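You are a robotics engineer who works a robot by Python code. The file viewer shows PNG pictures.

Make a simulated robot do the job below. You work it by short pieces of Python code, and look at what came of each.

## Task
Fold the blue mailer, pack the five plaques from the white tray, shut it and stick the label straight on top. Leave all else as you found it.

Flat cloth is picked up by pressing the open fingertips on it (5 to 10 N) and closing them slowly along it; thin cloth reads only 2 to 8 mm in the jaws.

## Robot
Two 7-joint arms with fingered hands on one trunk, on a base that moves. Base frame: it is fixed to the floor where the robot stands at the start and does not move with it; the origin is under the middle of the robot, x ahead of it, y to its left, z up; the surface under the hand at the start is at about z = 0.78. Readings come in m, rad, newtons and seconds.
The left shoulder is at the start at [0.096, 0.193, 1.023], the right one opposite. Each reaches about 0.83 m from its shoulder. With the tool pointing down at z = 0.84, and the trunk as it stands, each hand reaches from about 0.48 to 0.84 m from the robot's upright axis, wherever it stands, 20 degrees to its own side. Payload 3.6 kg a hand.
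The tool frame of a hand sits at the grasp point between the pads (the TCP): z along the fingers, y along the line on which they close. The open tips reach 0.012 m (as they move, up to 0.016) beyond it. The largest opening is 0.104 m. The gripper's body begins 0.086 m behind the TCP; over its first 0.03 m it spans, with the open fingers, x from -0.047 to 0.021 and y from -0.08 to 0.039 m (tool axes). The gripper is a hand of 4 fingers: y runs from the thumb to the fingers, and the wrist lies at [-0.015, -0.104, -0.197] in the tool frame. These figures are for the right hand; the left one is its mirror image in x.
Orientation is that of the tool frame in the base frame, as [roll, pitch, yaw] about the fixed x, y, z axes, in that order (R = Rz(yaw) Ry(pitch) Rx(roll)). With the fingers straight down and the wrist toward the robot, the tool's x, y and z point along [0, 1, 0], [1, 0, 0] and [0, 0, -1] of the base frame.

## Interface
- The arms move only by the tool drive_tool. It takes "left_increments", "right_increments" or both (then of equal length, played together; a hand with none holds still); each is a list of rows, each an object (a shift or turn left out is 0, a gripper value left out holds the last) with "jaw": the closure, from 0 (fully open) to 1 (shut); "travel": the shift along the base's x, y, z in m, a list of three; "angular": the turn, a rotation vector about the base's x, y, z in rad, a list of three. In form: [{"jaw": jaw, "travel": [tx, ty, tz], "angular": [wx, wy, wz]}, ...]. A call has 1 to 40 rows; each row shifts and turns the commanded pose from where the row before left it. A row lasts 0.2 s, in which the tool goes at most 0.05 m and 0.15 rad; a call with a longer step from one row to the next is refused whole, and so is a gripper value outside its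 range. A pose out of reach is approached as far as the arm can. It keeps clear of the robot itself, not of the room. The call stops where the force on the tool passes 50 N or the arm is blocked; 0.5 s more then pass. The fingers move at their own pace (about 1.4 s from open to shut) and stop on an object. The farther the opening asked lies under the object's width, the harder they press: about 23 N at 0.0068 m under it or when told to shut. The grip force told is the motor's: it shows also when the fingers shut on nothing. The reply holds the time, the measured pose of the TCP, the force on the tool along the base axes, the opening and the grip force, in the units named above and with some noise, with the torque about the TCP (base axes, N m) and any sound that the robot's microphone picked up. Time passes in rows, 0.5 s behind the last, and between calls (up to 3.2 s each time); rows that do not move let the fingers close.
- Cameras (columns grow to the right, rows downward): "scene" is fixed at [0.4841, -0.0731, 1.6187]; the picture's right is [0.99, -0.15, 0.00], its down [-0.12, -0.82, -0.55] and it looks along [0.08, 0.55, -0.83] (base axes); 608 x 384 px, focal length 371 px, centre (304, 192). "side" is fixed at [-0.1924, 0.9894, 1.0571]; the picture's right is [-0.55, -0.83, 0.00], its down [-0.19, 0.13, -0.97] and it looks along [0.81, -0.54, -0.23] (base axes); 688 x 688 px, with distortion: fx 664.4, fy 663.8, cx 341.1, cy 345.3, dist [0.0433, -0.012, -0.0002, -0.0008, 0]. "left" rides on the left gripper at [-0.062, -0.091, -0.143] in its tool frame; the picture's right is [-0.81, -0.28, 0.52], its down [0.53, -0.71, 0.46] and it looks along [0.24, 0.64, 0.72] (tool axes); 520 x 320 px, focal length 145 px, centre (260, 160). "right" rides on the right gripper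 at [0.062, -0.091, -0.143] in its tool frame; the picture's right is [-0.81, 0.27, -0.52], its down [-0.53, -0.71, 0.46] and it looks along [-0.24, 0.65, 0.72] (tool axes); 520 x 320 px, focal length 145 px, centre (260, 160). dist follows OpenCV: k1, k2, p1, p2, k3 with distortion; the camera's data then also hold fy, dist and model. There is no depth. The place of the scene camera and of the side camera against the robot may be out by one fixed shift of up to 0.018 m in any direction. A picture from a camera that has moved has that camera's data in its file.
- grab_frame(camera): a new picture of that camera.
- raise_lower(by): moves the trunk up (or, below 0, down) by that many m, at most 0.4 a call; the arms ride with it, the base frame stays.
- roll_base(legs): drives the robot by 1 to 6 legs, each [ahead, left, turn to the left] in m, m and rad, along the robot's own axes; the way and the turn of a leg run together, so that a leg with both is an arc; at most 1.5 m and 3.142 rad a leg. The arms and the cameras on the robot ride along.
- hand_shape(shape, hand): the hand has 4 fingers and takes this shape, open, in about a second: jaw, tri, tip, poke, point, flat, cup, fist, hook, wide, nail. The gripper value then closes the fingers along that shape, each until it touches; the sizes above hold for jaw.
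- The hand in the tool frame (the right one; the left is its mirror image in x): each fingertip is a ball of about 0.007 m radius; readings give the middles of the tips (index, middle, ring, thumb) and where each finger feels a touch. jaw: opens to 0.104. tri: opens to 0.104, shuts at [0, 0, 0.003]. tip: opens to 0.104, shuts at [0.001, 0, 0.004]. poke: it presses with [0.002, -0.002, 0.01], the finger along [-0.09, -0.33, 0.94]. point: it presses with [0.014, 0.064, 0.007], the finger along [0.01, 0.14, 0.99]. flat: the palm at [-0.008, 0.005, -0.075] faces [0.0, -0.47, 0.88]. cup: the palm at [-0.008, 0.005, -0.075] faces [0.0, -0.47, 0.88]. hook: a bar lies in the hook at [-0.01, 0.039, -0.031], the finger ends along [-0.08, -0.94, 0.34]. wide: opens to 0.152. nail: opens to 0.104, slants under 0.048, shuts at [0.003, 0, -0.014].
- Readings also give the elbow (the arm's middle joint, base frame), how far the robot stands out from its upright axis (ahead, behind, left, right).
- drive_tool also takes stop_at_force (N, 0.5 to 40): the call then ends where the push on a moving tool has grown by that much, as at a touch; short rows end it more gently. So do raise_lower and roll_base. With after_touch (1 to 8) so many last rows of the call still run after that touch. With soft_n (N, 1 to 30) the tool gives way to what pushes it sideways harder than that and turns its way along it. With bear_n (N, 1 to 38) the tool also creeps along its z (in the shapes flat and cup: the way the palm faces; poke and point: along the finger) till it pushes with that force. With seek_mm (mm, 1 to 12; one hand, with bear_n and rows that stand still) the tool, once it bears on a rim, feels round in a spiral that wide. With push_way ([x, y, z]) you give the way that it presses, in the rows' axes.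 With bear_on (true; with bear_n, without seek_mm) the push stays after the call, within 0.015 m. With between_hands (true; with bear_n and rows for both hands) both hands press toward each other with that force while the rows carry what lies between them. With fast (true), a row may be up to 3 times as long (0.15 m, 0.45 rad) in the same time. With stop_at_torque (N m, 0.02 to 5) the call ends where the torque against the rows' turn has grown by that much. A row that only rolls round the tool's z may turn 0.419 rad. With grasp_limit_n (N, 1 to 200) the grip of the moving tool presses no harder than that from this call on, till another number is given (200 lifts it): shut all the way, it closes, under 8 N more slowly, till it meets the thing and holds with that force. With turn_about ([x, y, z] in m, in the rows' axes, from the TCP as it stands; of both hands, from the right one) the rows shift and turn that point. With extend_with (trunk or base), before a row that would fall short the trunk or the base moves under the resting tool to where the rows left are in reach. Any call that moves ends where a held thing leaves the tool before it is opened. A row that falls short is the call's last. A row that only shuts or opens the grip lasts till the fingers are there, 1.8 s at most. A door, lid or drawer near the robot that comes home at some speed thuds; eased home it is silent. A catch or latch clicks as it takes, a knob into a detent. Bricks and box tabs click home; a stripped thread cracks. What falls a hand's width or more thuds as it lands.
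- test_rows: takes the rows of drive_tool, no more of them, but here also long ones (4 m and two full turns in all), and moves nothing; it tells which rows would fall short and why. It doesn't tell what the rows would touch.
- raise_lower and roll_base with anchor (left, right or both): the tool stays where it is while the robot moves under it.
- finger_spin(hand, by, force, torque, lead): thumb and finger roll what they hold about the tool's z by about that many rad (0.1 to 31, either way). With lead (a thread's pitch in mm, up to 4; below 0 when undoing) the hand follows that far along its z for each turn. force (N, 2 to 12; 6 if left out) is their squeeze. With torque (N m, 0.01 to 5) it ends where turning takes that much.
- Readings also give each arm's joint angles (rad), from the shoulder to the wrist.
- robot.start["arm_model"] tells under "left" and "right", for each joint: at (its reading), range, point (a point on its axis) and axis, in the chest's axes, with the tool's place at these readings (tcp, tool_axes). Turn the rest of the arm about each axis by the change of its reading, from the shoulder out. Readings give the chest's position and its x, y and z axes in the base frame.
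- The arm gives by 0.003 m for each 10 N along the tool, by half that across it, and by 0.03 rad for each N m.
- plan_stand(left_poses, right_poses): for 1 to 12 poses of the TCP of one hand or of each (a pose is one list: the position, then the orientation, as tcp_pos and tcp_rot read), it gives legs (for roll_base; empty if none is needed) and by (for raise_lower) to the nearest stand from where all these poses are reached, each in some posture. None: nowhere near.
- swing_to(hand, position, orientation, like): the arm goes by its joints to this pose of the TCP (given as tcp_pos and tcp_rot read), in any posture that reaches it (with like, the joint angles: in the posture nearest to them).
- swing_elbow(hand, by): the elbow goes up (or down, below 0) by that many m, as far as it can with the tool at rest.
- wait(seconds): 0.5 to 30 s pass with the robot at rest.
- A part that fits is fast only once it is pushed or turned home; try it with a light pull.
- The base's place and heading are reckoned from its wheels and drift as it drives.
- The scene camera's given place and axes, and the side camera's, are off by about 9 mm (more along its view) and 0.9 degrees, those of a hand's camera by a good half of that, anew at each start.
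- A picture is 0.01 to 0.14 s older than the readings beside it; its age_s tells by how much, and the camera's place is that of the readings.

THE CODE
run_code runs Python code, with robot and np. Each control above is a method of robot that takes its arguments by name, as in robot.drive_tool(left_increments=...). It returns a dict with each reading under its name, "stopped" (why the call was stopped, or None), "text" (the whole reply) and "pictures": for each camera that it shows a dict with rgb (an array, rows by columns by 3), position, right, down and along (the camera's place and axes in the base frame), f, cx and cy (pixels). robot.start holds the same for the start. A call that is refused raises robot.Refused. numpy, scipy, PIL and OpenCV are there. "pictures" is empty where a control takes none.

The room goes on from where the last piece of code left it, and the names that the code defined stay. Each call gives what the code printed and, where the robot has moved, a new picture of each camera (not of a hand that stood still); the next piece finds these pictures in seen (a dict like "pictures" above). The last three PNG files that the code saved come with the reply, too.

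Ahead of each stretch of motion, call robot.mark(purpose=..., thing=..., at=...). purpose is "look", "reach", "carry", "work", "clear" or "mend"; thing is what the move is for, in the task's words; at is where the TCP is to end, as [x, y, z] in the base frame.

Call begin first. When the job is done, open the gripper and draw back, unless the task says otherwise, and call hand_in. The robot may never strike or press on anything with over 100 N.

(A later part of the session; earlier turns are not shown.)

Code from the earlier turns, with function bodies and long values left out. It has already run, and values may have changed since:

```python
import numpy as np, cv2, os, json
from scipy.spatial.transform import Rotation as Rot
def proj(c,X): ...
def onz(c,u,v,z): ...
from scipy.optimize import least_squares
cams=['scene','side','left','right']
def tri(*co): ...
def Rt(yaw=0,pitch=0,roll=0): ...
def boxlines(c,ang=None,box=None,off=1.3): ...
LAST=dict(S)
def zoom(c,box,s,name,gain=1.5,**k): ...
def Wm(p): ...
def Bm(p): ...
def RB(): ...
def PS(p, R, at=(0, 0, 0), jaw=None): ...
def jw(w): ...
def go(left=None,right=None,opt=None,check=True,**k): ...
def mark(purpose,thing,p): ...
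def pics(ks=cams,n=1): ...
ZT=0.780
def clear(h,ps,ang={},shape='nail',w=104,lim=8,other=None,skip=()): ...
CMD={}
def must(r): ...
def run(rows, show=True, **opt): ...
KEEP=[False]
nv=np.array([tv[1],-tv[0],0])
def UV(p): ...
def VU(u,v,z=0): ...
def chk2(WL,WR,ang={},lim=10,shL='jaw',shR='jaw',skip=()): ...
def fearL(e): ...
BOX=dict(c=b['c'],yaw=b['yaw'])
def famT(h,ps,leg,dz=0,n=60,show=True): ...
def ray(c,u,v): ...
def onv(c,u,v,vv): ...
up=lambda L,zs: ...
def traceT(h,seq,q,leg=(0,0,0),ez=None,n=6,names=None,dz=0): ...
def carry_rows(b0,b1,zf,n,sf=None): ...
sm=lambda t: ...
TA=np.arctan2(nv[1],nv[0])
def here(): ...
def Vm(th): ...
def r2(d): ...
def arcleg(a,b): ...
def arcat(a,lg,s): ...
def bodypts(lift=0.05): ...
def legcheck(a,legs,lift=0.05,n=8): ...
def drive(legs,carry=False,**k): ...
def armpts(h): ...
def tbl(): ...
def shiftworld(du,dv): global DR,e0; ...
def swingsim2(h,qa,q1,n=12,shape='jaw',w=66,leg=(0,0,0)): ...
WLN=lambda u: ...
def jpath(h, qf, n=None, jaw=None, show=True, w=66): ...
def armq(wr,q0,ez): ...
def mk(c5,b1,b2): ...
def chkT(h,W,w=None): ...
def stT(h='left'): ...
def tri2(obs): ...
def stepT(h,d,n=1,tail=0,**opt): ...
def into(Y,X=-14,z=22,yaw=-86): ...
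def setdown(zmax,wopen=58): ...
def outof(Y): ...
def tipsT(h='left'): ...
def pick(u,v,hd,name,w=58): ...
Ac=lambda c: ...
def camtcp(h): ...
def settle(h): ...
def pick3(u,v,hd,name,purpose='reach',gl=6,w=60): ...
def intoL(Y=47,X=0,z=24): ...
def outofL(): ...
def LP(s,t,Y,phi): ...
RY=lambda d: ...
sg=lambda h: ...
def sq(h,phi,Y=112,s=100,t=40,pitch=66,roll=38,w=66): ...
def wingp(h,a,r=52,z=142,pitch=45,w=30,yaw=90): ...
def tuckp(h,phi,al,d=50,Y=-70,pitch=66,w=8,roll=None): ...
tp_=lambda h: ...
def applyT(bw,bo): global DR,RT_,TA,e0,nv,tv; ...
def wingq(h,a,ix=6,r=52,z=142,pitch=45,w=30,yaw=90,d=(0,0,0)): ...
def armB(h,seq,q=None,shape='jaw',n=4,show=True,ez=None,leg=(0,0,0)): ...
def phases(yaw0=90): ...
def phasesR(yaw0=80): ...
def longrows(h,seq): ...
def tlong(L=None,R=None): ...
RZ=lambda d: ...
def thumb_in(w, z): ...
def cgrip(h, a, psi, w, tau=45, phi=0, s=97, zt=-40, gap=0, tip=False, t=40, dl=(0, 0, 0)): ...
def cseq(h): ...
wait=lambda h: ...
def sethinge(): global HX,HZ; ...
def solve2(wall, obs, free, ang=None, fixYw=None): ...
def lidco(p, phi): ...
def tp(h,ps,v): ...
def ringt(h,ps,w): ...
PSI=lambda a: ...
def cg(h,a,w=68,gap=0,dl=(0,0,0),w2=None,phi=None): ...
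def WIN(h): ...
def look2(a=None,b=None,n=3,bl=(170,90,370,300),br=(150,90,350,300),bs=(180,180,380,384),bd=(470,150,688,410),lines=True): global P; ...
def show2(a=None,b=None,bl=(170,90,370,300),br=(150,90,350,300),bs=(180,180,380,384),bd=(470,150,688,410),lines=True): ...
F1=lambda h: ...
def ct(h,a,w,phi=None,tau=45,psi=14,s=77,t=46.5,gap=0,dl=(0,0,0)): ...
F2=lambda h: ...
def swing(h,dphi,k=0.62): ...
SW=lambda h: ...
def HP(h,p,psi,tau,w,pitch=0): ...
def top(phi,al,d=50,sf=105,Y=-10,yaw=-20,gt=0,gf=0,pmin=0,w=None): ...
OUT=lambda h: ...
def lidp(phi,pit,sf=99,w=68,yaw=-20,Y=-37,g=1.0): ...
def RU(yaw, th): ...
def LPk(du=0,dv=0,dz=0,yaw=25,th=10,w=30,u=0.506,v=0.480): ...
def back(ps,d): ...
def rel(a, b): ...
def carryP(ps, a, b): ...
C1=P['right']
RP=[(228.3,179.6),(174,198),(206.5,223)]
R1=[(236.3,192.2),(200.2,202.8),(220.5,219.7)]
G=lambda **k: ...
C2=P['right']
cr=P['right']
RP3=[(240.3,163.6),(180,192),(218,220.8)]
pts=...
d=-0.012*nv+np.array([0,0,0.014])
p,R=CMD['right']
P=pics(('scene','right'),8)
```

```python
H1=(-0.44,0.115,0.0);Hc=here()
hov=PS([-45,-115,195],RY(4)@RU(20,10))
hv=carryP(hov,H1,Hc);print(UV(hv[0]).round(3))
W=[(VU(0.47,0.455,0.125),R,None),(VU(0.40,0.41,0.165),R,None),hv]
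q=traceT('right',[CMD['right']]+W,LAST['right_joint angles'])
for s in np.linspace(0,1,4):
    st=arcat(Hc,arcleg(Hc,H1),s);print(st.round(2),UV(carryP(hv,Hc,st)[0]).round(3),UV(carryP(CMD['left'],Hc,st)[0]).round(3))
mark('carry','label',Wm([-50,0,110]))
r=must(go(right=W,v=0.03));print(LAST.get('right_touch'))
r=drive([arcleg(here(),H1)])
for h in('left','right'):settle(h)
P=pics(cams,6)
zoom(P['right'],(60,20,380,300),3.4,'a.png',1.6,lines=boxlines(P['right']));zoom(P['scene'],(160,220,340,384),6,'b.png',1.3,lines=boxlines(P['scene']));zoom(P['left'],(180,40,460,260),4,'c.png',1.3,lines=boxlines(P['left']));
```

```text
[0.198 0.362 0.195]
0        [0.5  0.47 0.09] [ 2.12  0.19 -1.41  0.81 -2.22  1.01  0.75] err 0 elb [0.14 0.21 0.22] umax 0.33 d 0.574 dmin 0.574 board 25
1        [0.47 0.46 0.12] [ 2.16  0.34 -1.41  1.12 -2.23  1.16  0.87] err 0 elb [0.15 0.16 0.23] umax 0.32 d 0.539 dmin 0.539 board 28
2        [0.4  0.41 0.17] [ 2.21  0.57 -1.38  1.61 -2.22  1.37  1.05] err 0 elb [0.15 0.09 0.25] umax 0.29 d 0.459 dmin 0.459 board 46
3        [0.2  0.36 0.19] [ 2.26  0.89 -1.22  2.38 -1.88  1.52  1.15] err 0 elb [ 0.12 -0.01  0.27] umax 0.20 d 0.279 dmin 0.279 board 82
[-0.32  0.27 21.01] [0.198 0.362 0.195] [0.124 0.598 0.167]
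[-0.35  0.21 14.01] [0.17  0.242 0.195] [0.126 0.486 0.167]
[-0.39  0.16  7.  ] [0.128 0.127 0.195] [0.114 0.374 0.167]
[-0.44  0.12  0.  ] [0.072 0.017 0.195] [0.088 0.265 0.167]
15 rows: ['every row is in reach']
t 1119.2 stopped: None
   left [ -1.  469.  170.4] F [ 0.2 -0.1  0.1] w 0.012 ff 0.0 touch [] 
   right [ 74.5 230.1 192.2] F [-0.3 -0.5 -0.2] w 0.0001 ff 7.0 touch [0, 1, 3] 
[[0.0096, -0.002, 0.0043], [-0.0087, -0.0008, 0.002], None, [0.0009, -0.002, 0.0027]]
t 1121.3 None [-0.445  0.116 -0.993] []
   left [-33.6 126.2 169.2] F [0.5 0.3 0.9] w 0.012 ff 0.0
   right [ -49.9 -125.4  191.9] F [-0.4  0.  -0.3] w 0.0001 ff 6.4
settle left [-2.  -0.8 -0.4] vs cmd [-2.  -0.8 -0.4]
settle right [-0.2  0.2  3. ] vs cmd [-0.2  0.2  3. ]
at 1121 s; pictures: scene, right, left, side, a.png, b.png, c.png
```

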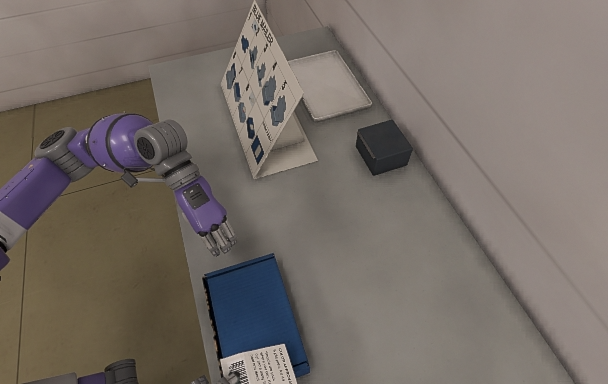

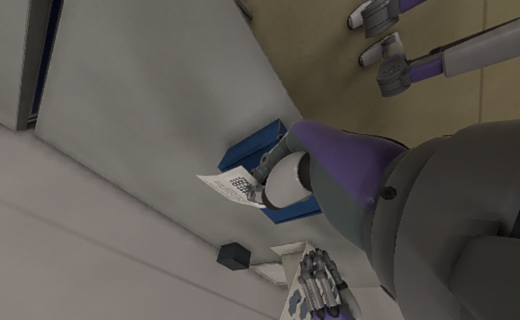

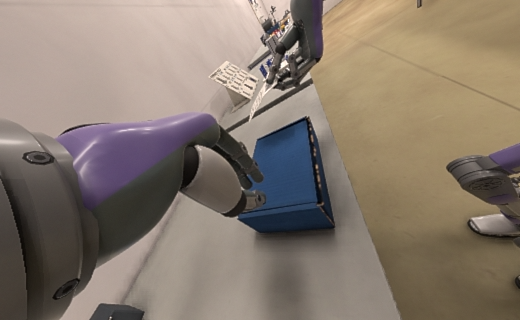

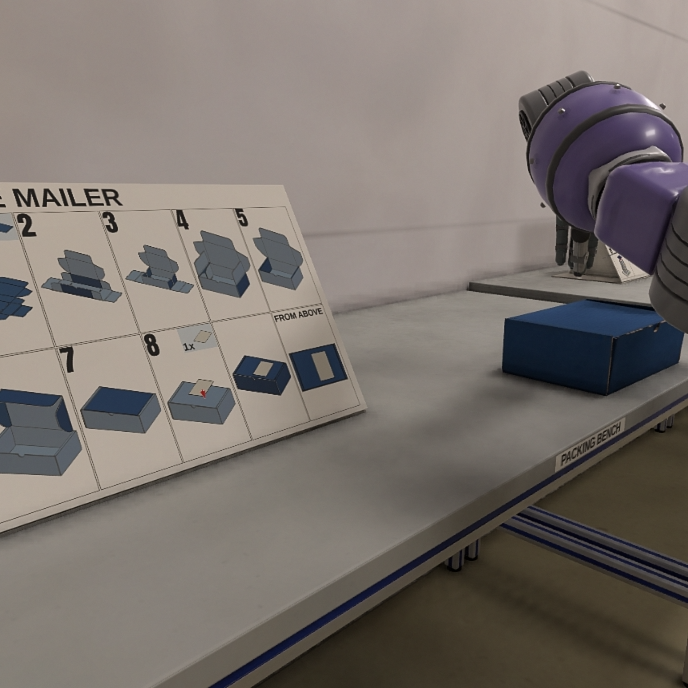

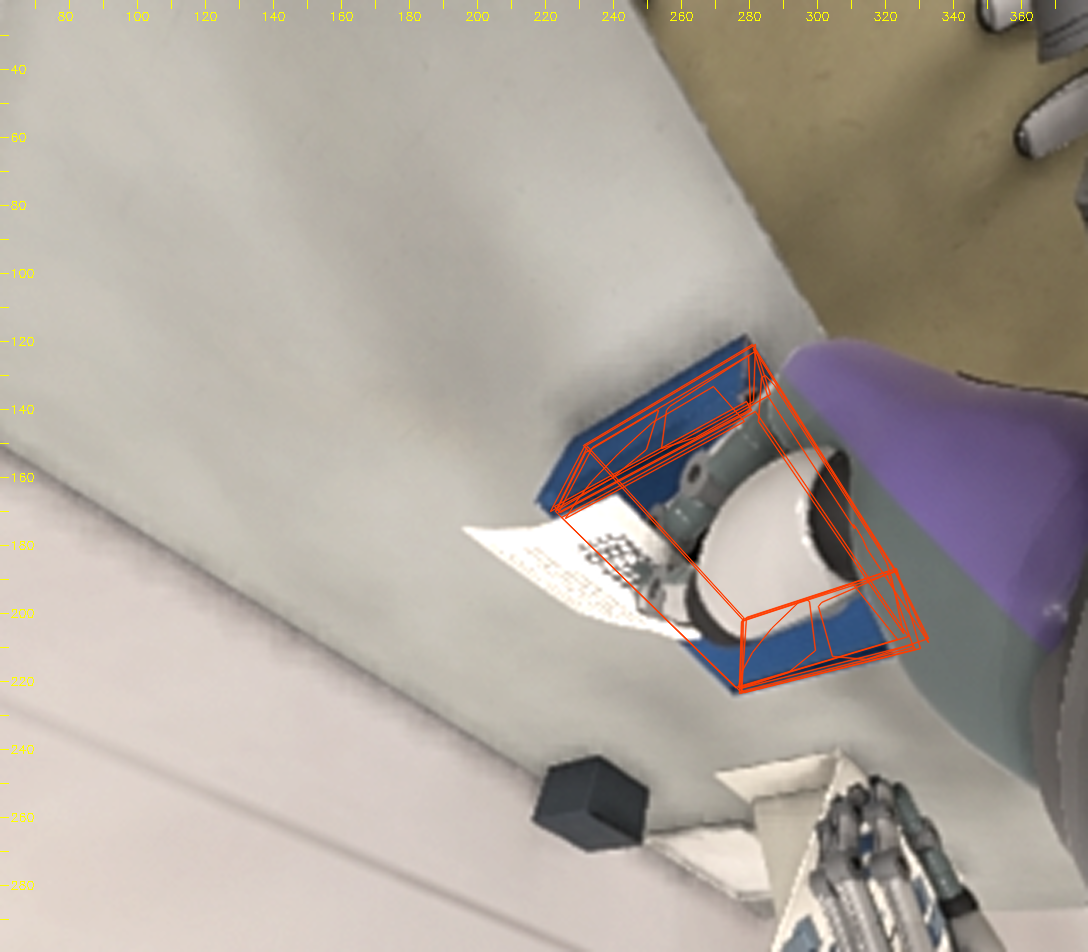

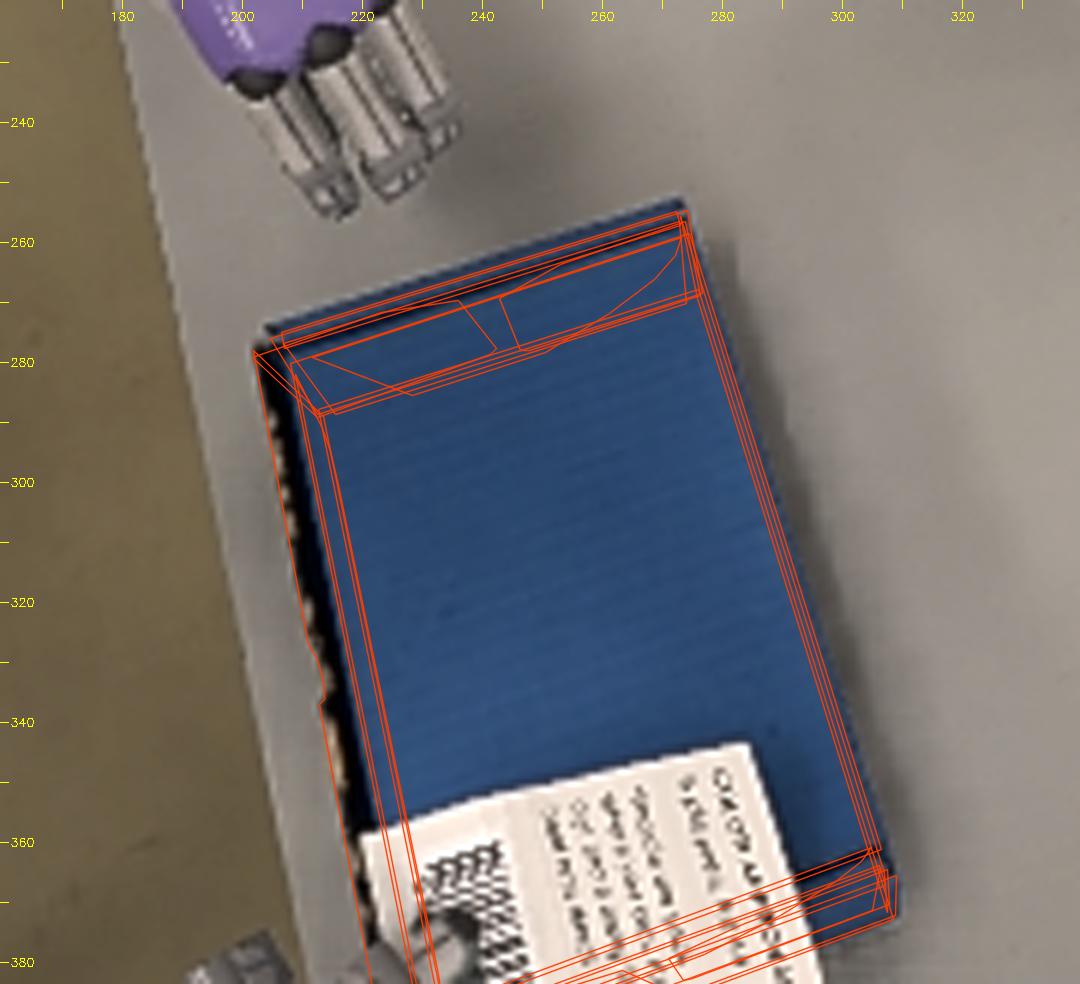

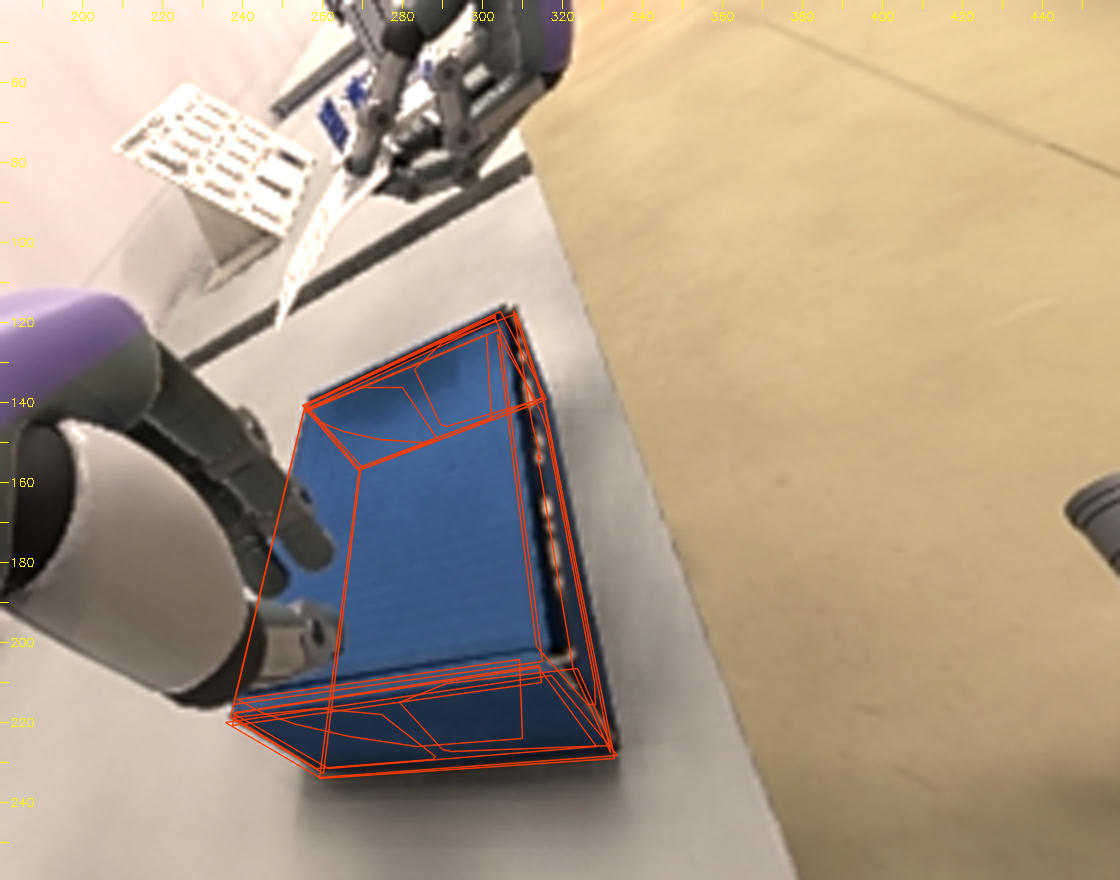

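```python
zoom(P['right'],(185,110,305,230),9,'a.png',1.25);zoom(P['left'],(230,65,350,240),6.5,'b.png',1.0);zoom(P['scene'],(195,240,325,384),7.5,'c.png',1.1);
```

```text
at 1121 s; pictures: a.png, b.png, c.png
```

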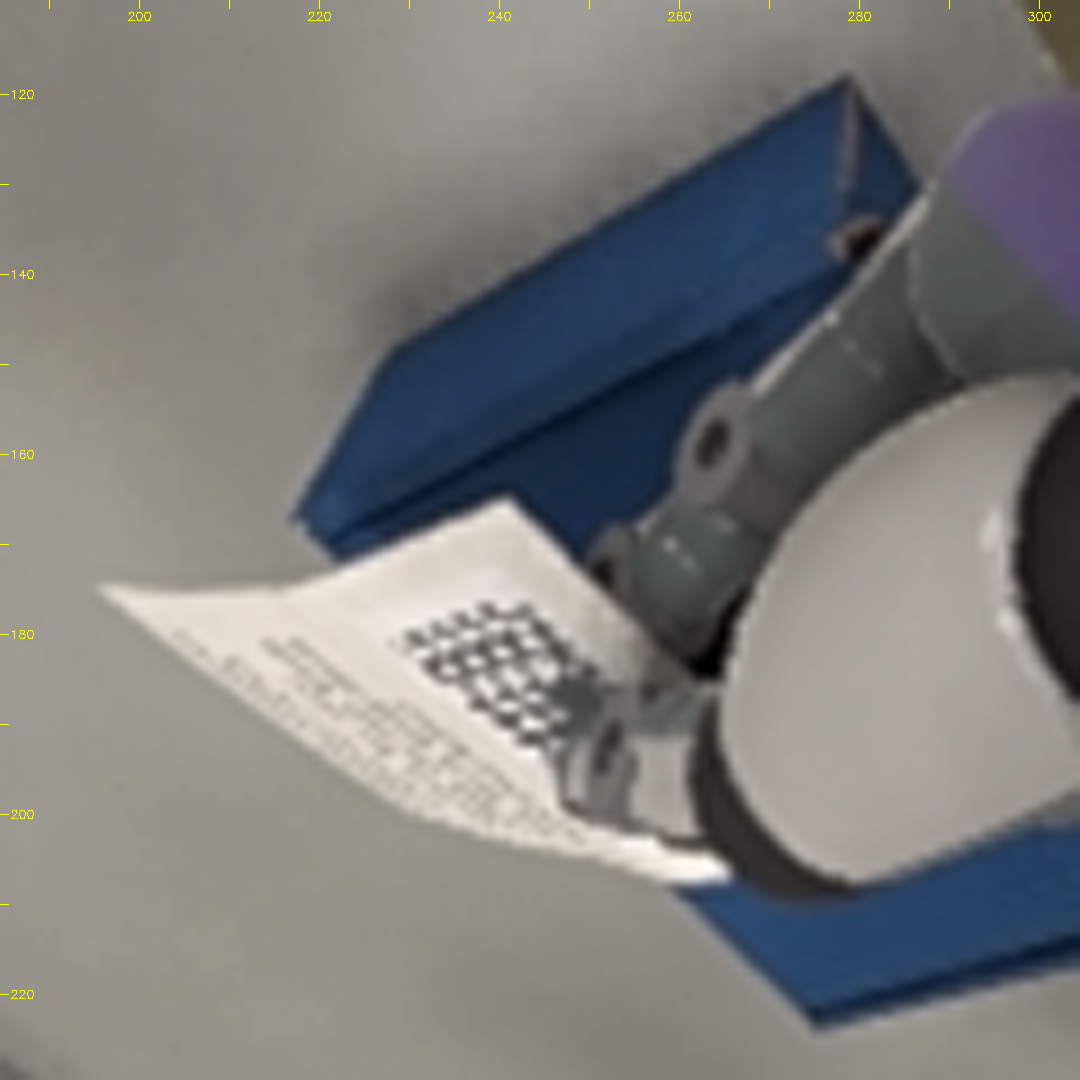

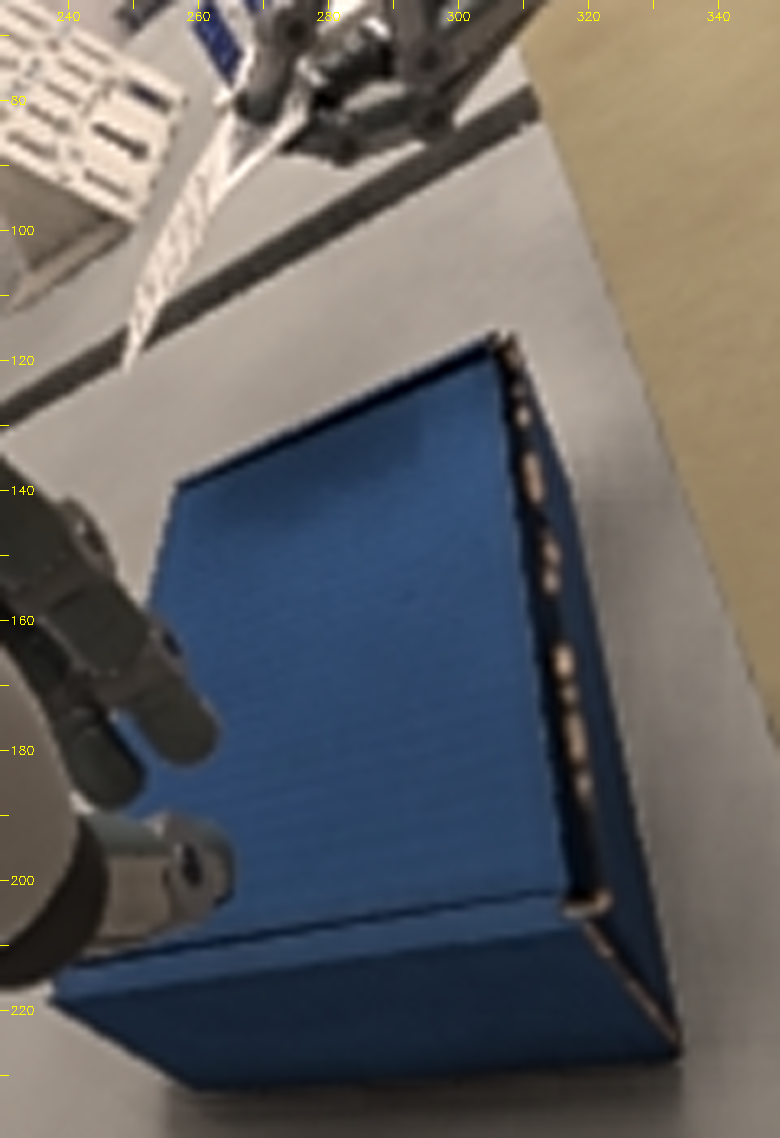

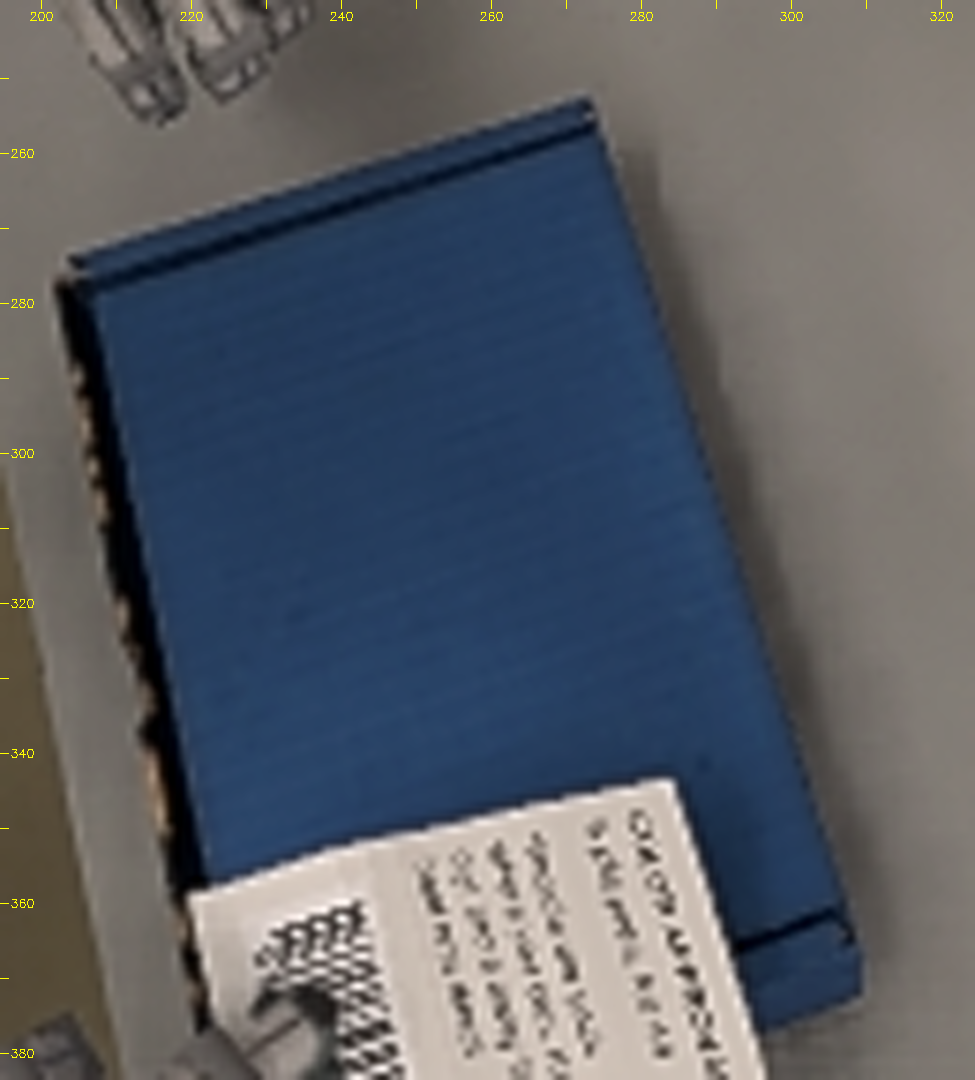

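```python
cl,cr,cs=P['left'],P['right'],P['scene']
wall=[(cr,(-1,-1,0),(278.8,117.7)),(cr,(1,-1,0),(228,148.5)),(cr,(1,-1,1),(216.8,167.2)),(cr,(-1,-1,1),(277,136)),(cr,(1,1,1),(275.5,224)),
      (cl,(-1,1,0),(334,227)),(cl,(1,1,0),(259.5,232.7)),(cl,(1,1,1),(236.5,218.5)),(cl,(-1,1,1),(319,206)),(cl,(1,-1,1),(256.5,139)),(cl,(-1,-1,1),(306,116))]
_,bh=solve2(wall,[],())
wall=[(cs,(1,1,1),(273,252.5)),(cs,(-1,1,1),(203.5,274)),(cs,(1,-1,1),(308.3,366)),(P['side'],(1,1,1),(505,318)),(P['side'],(1,1,0),(502,371)),(P['side'],(-1,1,0),(605.5,394.7)),(P['side'],(-1,1,1),(611.5,335.5)),(P['side'],(-1,-1,0),(678,362))]
_,bs=solve2(wall,[],())
applyT(bs,bh);BOX.update(bh);P.update(pics(('scene','side'),6));cs=P['scene'];print(here(),UV(BOX['c']+[0,0,ZT]),np.degrees(BOX['yaw']-TA))
print('TCP',Bm(CMD['right'][0]).round(1),np.degrees(Rot.from_matrix(RB().T@CMD['right'][1]@RU(20,10).T).as_rotvec()).round(1))
for nm,co in(('FL',((cl,(249,121.5)),(cs,(284.3,343.3)),(cr,(230,200)))),('FL2',((cl,(249,121.5)),(cs,(284.3,343.3)))),('NL',((cl,(276.5,78.5)),(cs,(219.5,358.7)))),('FR',((cl,(250.5,108)),(cr,(195,174.5)))),('NR',((cl,(262.5,80)),(cr,(241,164.7))))):
    X,res=tri(*co);print(nm,Bm(X).round(1),res)
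for nm,u in(('lid BL',(274,257)),('lid FL',(207,279.3)),('lid BR',(306.5,360.5))):print(nm,Bm(onz(cs,*u,ZT+0.080)).round(1))
```

```text
{} dx,dy,yaw,dYw,dz [ 0.4 -5.8  0.4 -0.7 -0.5] 
res [ 0.1 -0.4  1.1 -0.2  1.5  0.5  0.9 -2.1  1.2 -0.6  0.  -0.1  0.7  0.3 -0.4  0.2 -1.8 -0.1 -1.3  0.  -2.1 -0.5]
{} dx,dy,yaw,dYw,dz [-0.7  1.3  0.1 -1.3  1.7] 
res [ 0.1  0.   0.  -0.1  0.6 -0.1  0.2 -0.9 -0.2  0.7 -0.1  1.1  0.1 -1.   0.3  0.4]
[-0.44642961  0.12548528 -1.27028831] [ 0.11817131  0.1328227  -0.00001761] -0.9967024328567463
TCP [ -51.2 -119.   194.9] [-0.3  3.8 -1.1]
FL [ 41.6 -85.6 154. ] [[-2.0, 0.5], [-1.2, 1.7], [1.0, -0.9]]
FL2 [ 40.8 -85.2 152.4] [[-1.4, 0.9], [-1.7, 1.8]]
NL [-64.9 -83.6 199.8] [[-2.0, 1.8], [-2.8, 1.6]]
FR [  48.2 -162.   155.9] [[-0.6, -0.2], [0.8, -0.9]]
NR [ -37.4 -150.4  191.1] [[5.6, 0.4], [-7.5, 8.5]]
lid BL [ 76.1 111.1  80. ]
lid FL [-72.5 107.7  80. ]
lid BR [  76.  -110.1   80. ]
at 1121 s; pictures: none, as the robot has not moved
```

```python
for h in('left','right'):settle(h)
RH=lambda x,y,z,yaw=0,th=4:PS([x,y,z],RZ(yaw)@RY(th)@RU(20,10))
WR=[RH(-42,-45,165),RH(-36,4,138)]
WL=[PS([10,105,155],Rt(-73,10),jaw=jw(6)),PS([46,72,135],Rt(-76,6),jaw=jw(6))]
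chk2(WL,WR,lim=12,shR='jaw');armB('left',[CMD['left']]+WL+[PS([44,0,92],Rt(-76,6))]);armB('right',[CMD['right']]+WR+[RH(-39,4,112),RH(-90,-10,112)]);
mark('carry','label',RH(-39,4,112))
r=must(go(WL,WR,v=0.018));print(LAST.get('right_touch'))
for h in('left','right'):settle(h)
P=pics(cams,6)
zoom(P['right'],(170,120,310,260),7,'a.png',1.25);zoom(P['left'],(200,70,370,240),6,'b.png',1.0);zoom(P['scene'],(195,240,325,384),7.5,'c.png',1.1);
```

```text
settle left [-2.  -0.8 -0.4] vs cmd [0. 0. 0.]
settle right [-0.2  0.2  3. ] vs cmd [0. 0. 0.]
 0 [-35. 132. 169.] [ 1.97  1.03 -0.96  1.79  1.96 -1.2  -0.51] err 0 elb [-287.  429.  218.] d 0.421 board hand 269 arm 274 bench 199
 1 [ 10. 105. 155.] [ 2.03  0.83 -1.03  1.57  1.88 -1.28 -0.56] err 0 elb [-239.  387.  220.] d 0.465 board hand 246 arm 245 bench 175
 2 [ 46.  72. 135.] [ 2.08  0.64 -1.09  1.35  1.82 -1.33 -0.64] err 0 elb [-202.  339.  223.] d 0.505 board hand 239 arm 229 bench 165
 3 [44.  0. 92.] [ 2.03  0.52 -1.16  1.38  1.72 -1.2  -0.54] err 0 elb [-186.  305.  204.] d 0.500 board hand 247 arm 231 bench 142
 0 [ -51. -119.  195.] [ 2.28  0.9  -1.24  2.38 -1.88  1.51  1.14] err 0 elb [-255. -438.  268.] d 0.278 board hand 518 arm 646 bench 233
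 1 [-42. -45. 165.] [ 2.24  0.64 -1.34  2.3  -2.04  1.53  1.28] err 0 elb [-203. -375.  259.] d 0.300 board hand 442 arm 575 bench 203
 2 [-36.   4. 138.] [ 2.2   0.48 -1.41  2.21 -2.15  1.54  1.36] err 0 elb [-179. -328.  246.] d 0.323 board hand 390 arm 524 bench 183
 3 [-39.   4. 112.] [ 2.15  0.48 -1.46  2.23 -2.23  1.52  1.39] err 0 elb [-180. -329.  231.] d 0.318 board hand 385 arm 517 bench 169
 4 [-90. -10. 112.] [ 2.15  0.5  -1.45  2.42 -2.22  1.62  1.52] err 0 elb [-182. -336.  232.] d 0.268 board hand 393 arm 527 bench 169
10 rows: ['every row is in reach']
t 1124.4 stopped: None
   left [ 48.2  72.1 137.3] F [ 0.  -0.7  0. ] w 0.0057 ff 0.0 touch [] 
   right [-36.4   4.6 137.1] F [ 0.5 -0.3  0.4] w 0.0001 ff 7.2 touch [0, 1, 3] 
[[0.0083, -0.0021, 0.0043], [-0.009, -0.0012, 0.0014], None, [0.0006, -0.0023, 0.0025]]
settle left [-0.7 -1.3  0.1] vs cmd [ 1.5 -0.9  2.4]
settle right [0.  0.2 1.2] vs cmd [-0.5  0.8  0.3]
at 1124 s; pictures: scene, right, left, side, a.png, b.png, c.png
```

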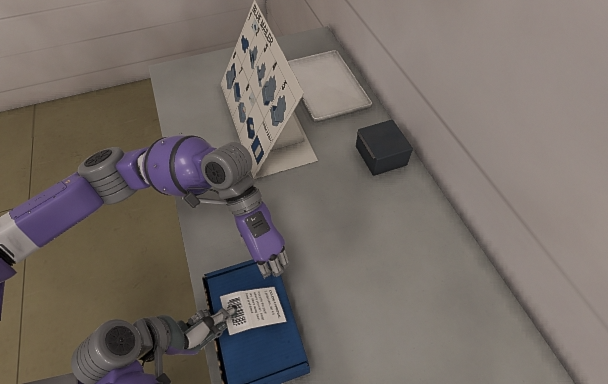

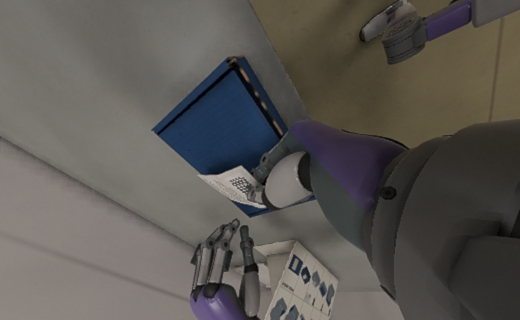

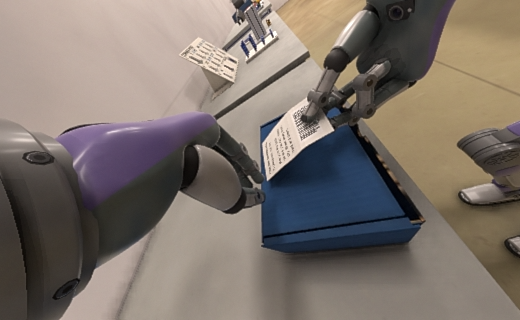

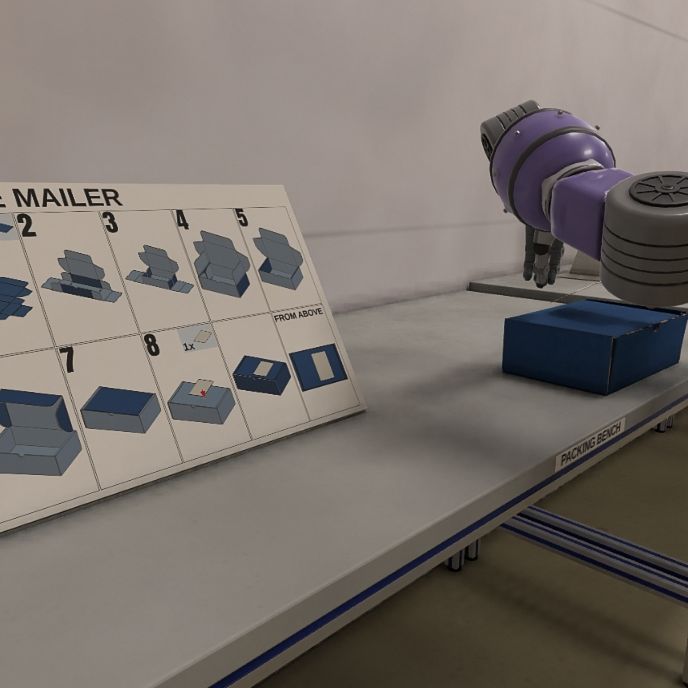

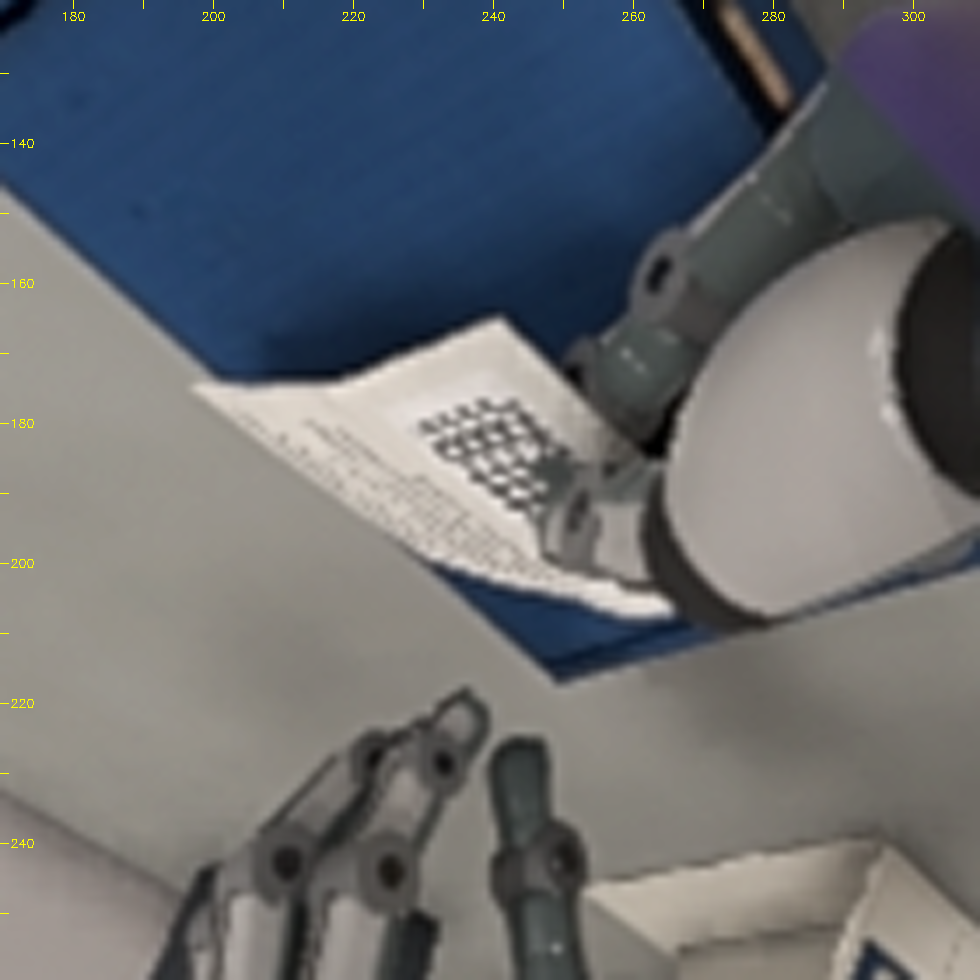

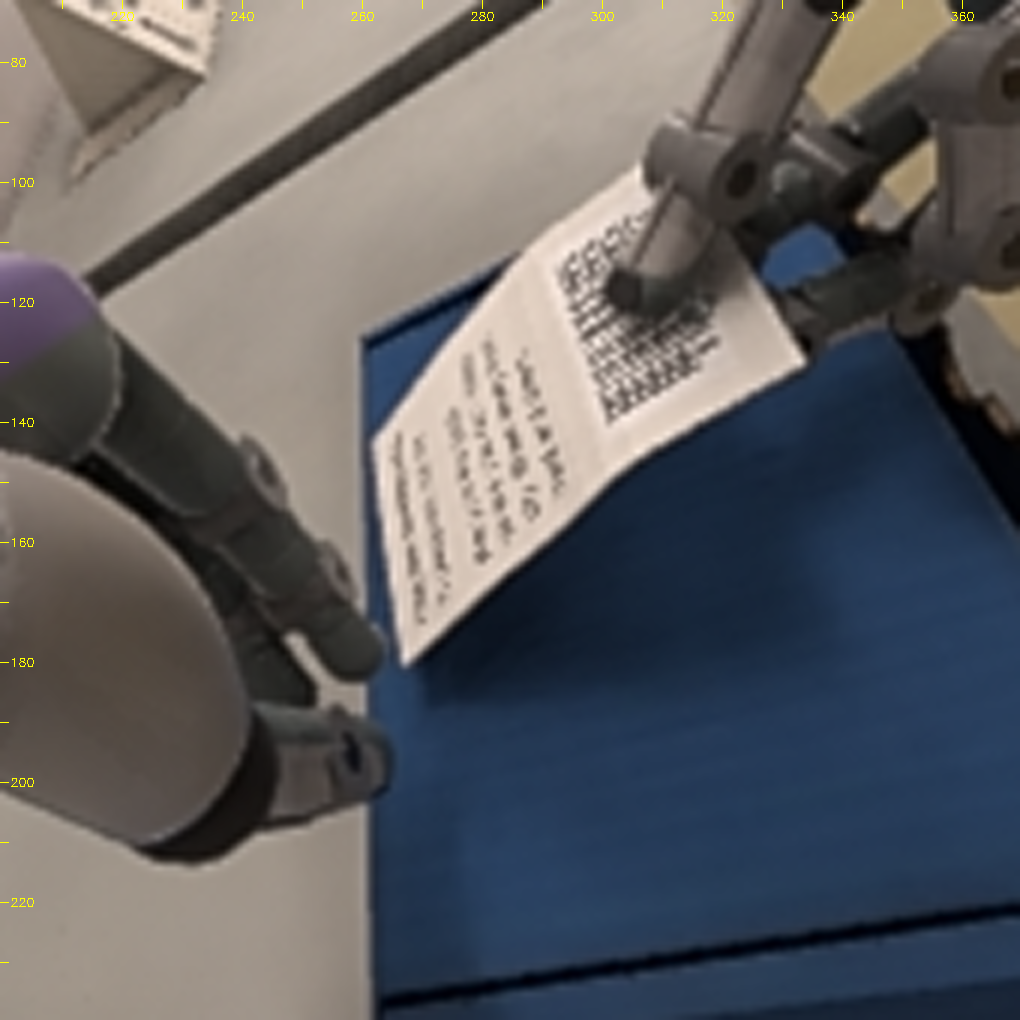

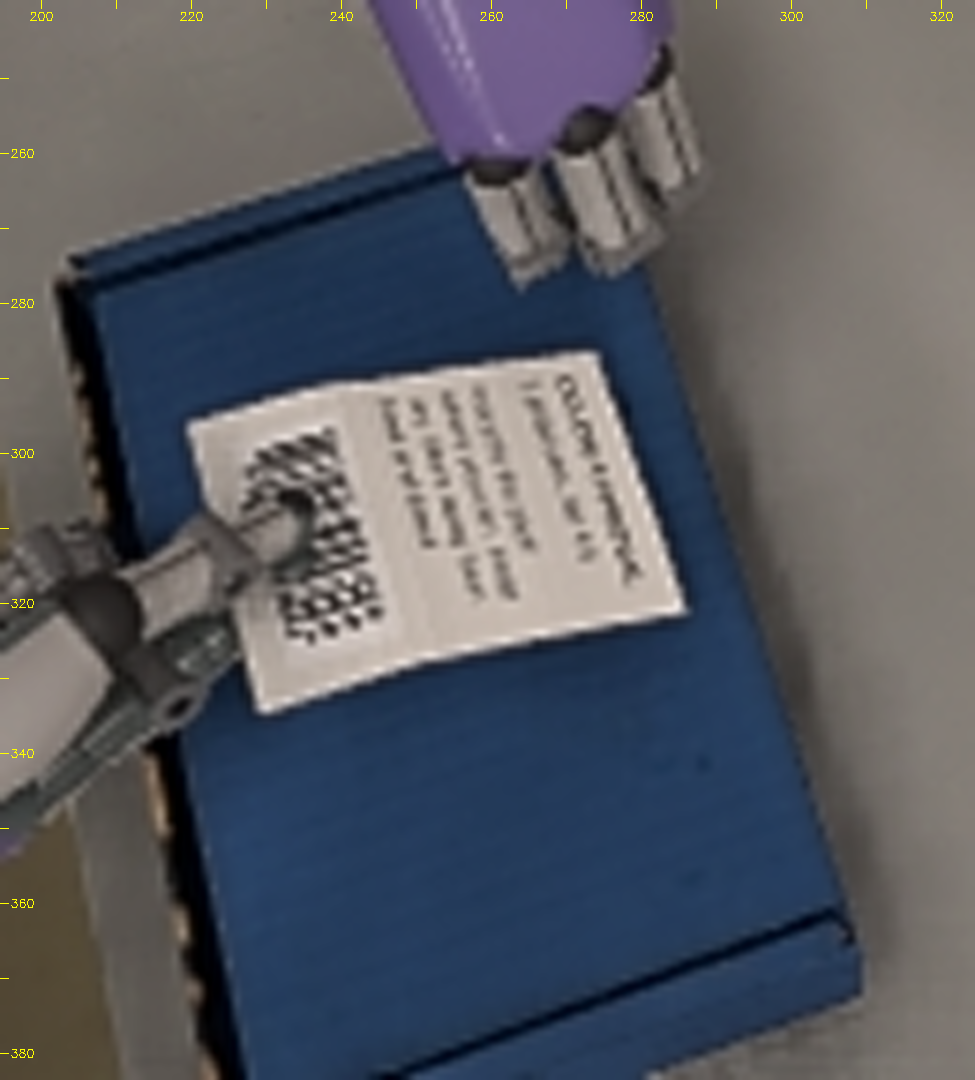

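```python
cl,cr,cs=P['left'],P['right'],P['scene']
def local(c,pts):
    # shift a camera so that it agrees with the box corners
    def mk(x):
        d=dict(c);Q=Rot.from_rotvec(x[3:]/1000).as_matrix();d['position']=c['position']+x[:3]/1000
        for a in('right','down','along'):d[a]=Q@c[a]
        return d
    f=lambda x:np.r_[np.concatenate([proj(mk(x),Wm(p))[0]-u for p,u in pts]),x[:3]*0.12,x[3:]*0.1]
    s=least_squares(f,np.zeros(6));print('local',s.x.round(1),s.fun[:2*len(pts)].round(1));return mk(s.x)
cl2=local(cl,[((77,-122,81),(259.7,125.5)),((77,122,81),(263,245)),((77,122,0),(286.5,253.5)),((-77,122,0),(408,242)),((-77,122,81),(421,228.5))])
zoom(cl,(245,200,440,270),6,'a.png',1.5);zoom(cr,(140,45,300,230),5,'b.png',1.8)
for nm,co in(('FL',((cl,(267,181)),(cs,(274.2,286.3)))),('FR',((cl,(261.3,142.5)),(cs,(286.3,321.3)),(cr,(196.5,174.5)))),('NL',((cl,(334.3,130.3)),(cs,(219.3,296)))),('NR',((cs,(229,335)),(cr,(241,164.7)))),('kL',((cl,(302,150)),(cs,(238,290.7)))),('kR',((cl,(289.5,110.5)),(cs,(250,328)),(cr,(218,173.7))))):
    X,res=tri(*co);print(nm,Bm(X).round(1),res)
```

```text
local [ 2.8 -0.7  0.9  0.   8.2 13.9] [ 0.2 -0.3 -1.   1.4  1.8 -0.4 -0.1  0.5 -0.3 -1. ]
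FL [56.2 40.8 95.2] [[-1.0, 0.7], [-0.6, 0.6]]
FR [ 58.6 -36.3 103.8] [[-1.0, 0.5], [-0.8, 0.6], [0.1, -0.2]]
NL [-49.1  40.6 139.6] [[-1.3, 0.7], [-0.7, 0.2]]
NR [-44.9 -36.3 143.1] [[0.0, 0.0], [0.1, 0.1]]
kL [-12.9  42.  132.1] [[-0.6, 0.3], [-0.3, 0.2]]
kR [ -8.9 -35.4 136.4] [[-2.6, 0.6], [-1.0, 0.8], [1.8, -0.4]]
at 1124 s; pictures: a.png, b.png
```

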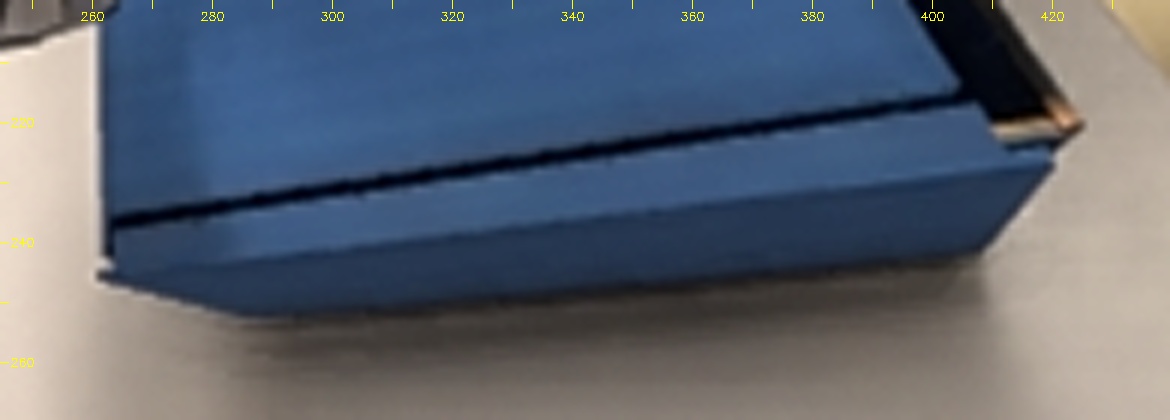

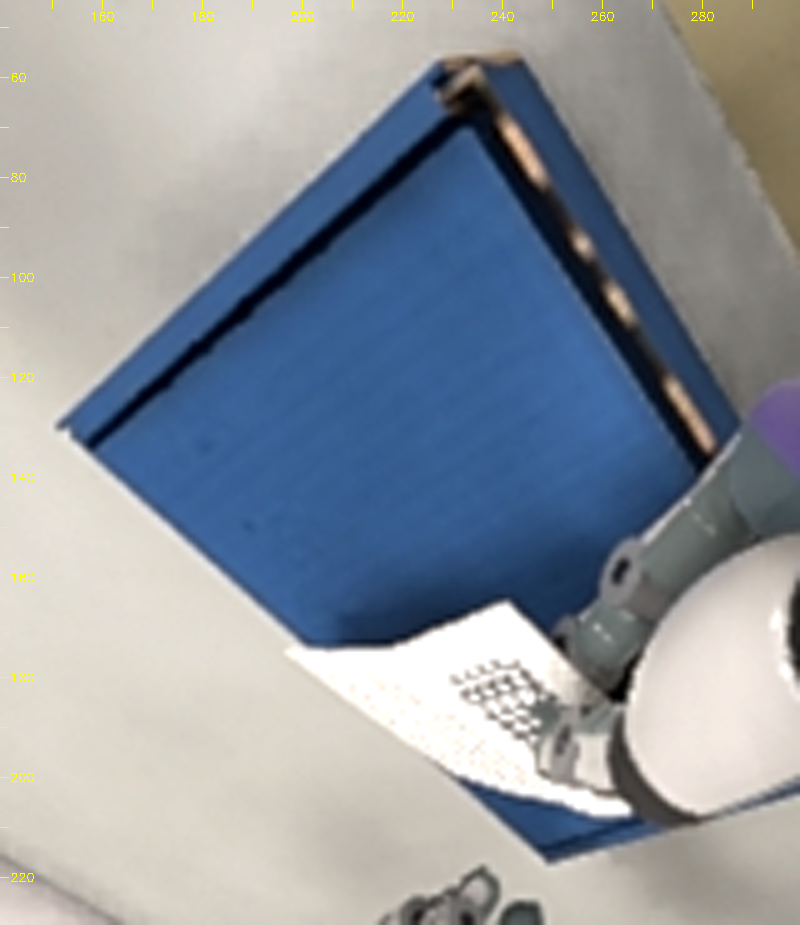

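```python
zb,zf=ZT+0.0816,ZT+0.0785
for nm,c,u,z in(('R BR',cr,(157.5,134.5),zb),('R FR',cr,(233,69.5),zf),('R BL',cr,(247.3,213.3),zb),('L BL',cl,(262.5,235.5),zb),('L FL',cl,(404.5,214.5),zf),('L BR',cl,(260,128.5),zb),('S BL',cs,(274,257),zb),('S FL',cs,(207,279.3),zf),('S BR',cs,(306.5,360.5),zb),('S R',cs,(244,383),ZT+0.079)):print(nm,Bm(onz(c,*u,z)).round(1))
for nm,u,z in(('FL',(274.2,286.3),96),('FR',(286.3,321.3),103),('NL',(219.3,296),140),('NR',(229,335),143)):print(nm,Bm(onz(cs,*u,ZT+z/1000)).round(1))
print(Bm(CMD['right'][0]).round(1),Bm(CMD['left'][0]).round(1))
```

```text
R BR [  75.2 -113.5   81.6]
R FR [ -75.4 -110.6   78.5]
R BL [ 74.4 106.8  81.6]
L BL [ 73.7 109.2  81.6]
L FL [-74.3 111.6  78.5]
L BR [  71.8 -110.2   81.6]
S BL [ 76.  110.4  81.6]
S FL [-72.8 108.4  78.5]
S BR [  75.9 -110.4   81.6]
S R [ -44.2 -109.4   79. ]
FL [57.7 41.4 96. ]
FR [ 60.4 -35.4 103. ]
NL [-47.7  40.4 140. ]
NR [-44.9 -36.2 143. ]
[-36.4   4.8 138.3] [ 47.4  70.9 137.4]
at 1124 s; pictures: none, as the robot has not moved
```

```python
p0,R0_=CMD['right'];ax=RB()@np.array([np.cos(np.radians(20)),0,-np.sin(np.radians(20))])
Rn=RZ(-0.6)@Rot.from_rotvec(ax*np.radians(4.5)).as_matrix()@R0_
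W=[(Wm([-36,3.0,129]),Rn,None),(Wm([-36,3.0,119.5]),Rn,None),(Wm([-38,3.0,111.5]),Rn,None)]
print(clear('right',W[-1],shape='jaw',w=0,lim=15))
mark('carry','label',W[-1])
r=go(right=W,v=0.005,w=0.04,opt=dict(stop_at_force=4));settle('right');print(Bm(CMD['right'][0]).round(1),LAST.get('right_touch'))
P=pics(cams,6)
zoom(P['right'],(170,120,310,260),7,'a.png',1.25);zoom(P['left'],(220,90,390,250),6,'b.png',1.0);zoom(P['scene'],(195,240,325,384),7.5,'c.png',1.1);
```

```text
['f-F 5', 'f-lid 9', 'f-tuck 9']
7 rows: ['every row is in reach']
  >> ["stopped in row 7 (right hand): the force on the tool changed by as much as was asked; the commanded pose now lies on the row's line, as far along as the tool got"]
t 1126.5 stopped: stopped in row 7 (right hand): the force on the tool changed by as much as was asked; the commanded pose now lies on the row's line, as far along as the tool got
   left [ 48.1  72.1 137.3] F [-0.8 -0.1  0.1] w 0.0057 ff 0.0 touch [] 
   right [-37.2   2.7 110.8] F [ 0.2 -0.4  1.7] w 0.0001 ff 6.9 touch [0, 1, 3] 
settle right [ 0.9 -0.3  4.3] vs cmd [ 0.9 -0.4  4.6]
[-36.3   2.3 115.1] [[0.0095, -0.0013, 0.0039], [-0.0088, -0.0016, 0.0015], None, [0.0011, -0.0018, 0.0028]]
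at 1127 s; pictures: scene, right, side, a.png, b.png, c.png
```

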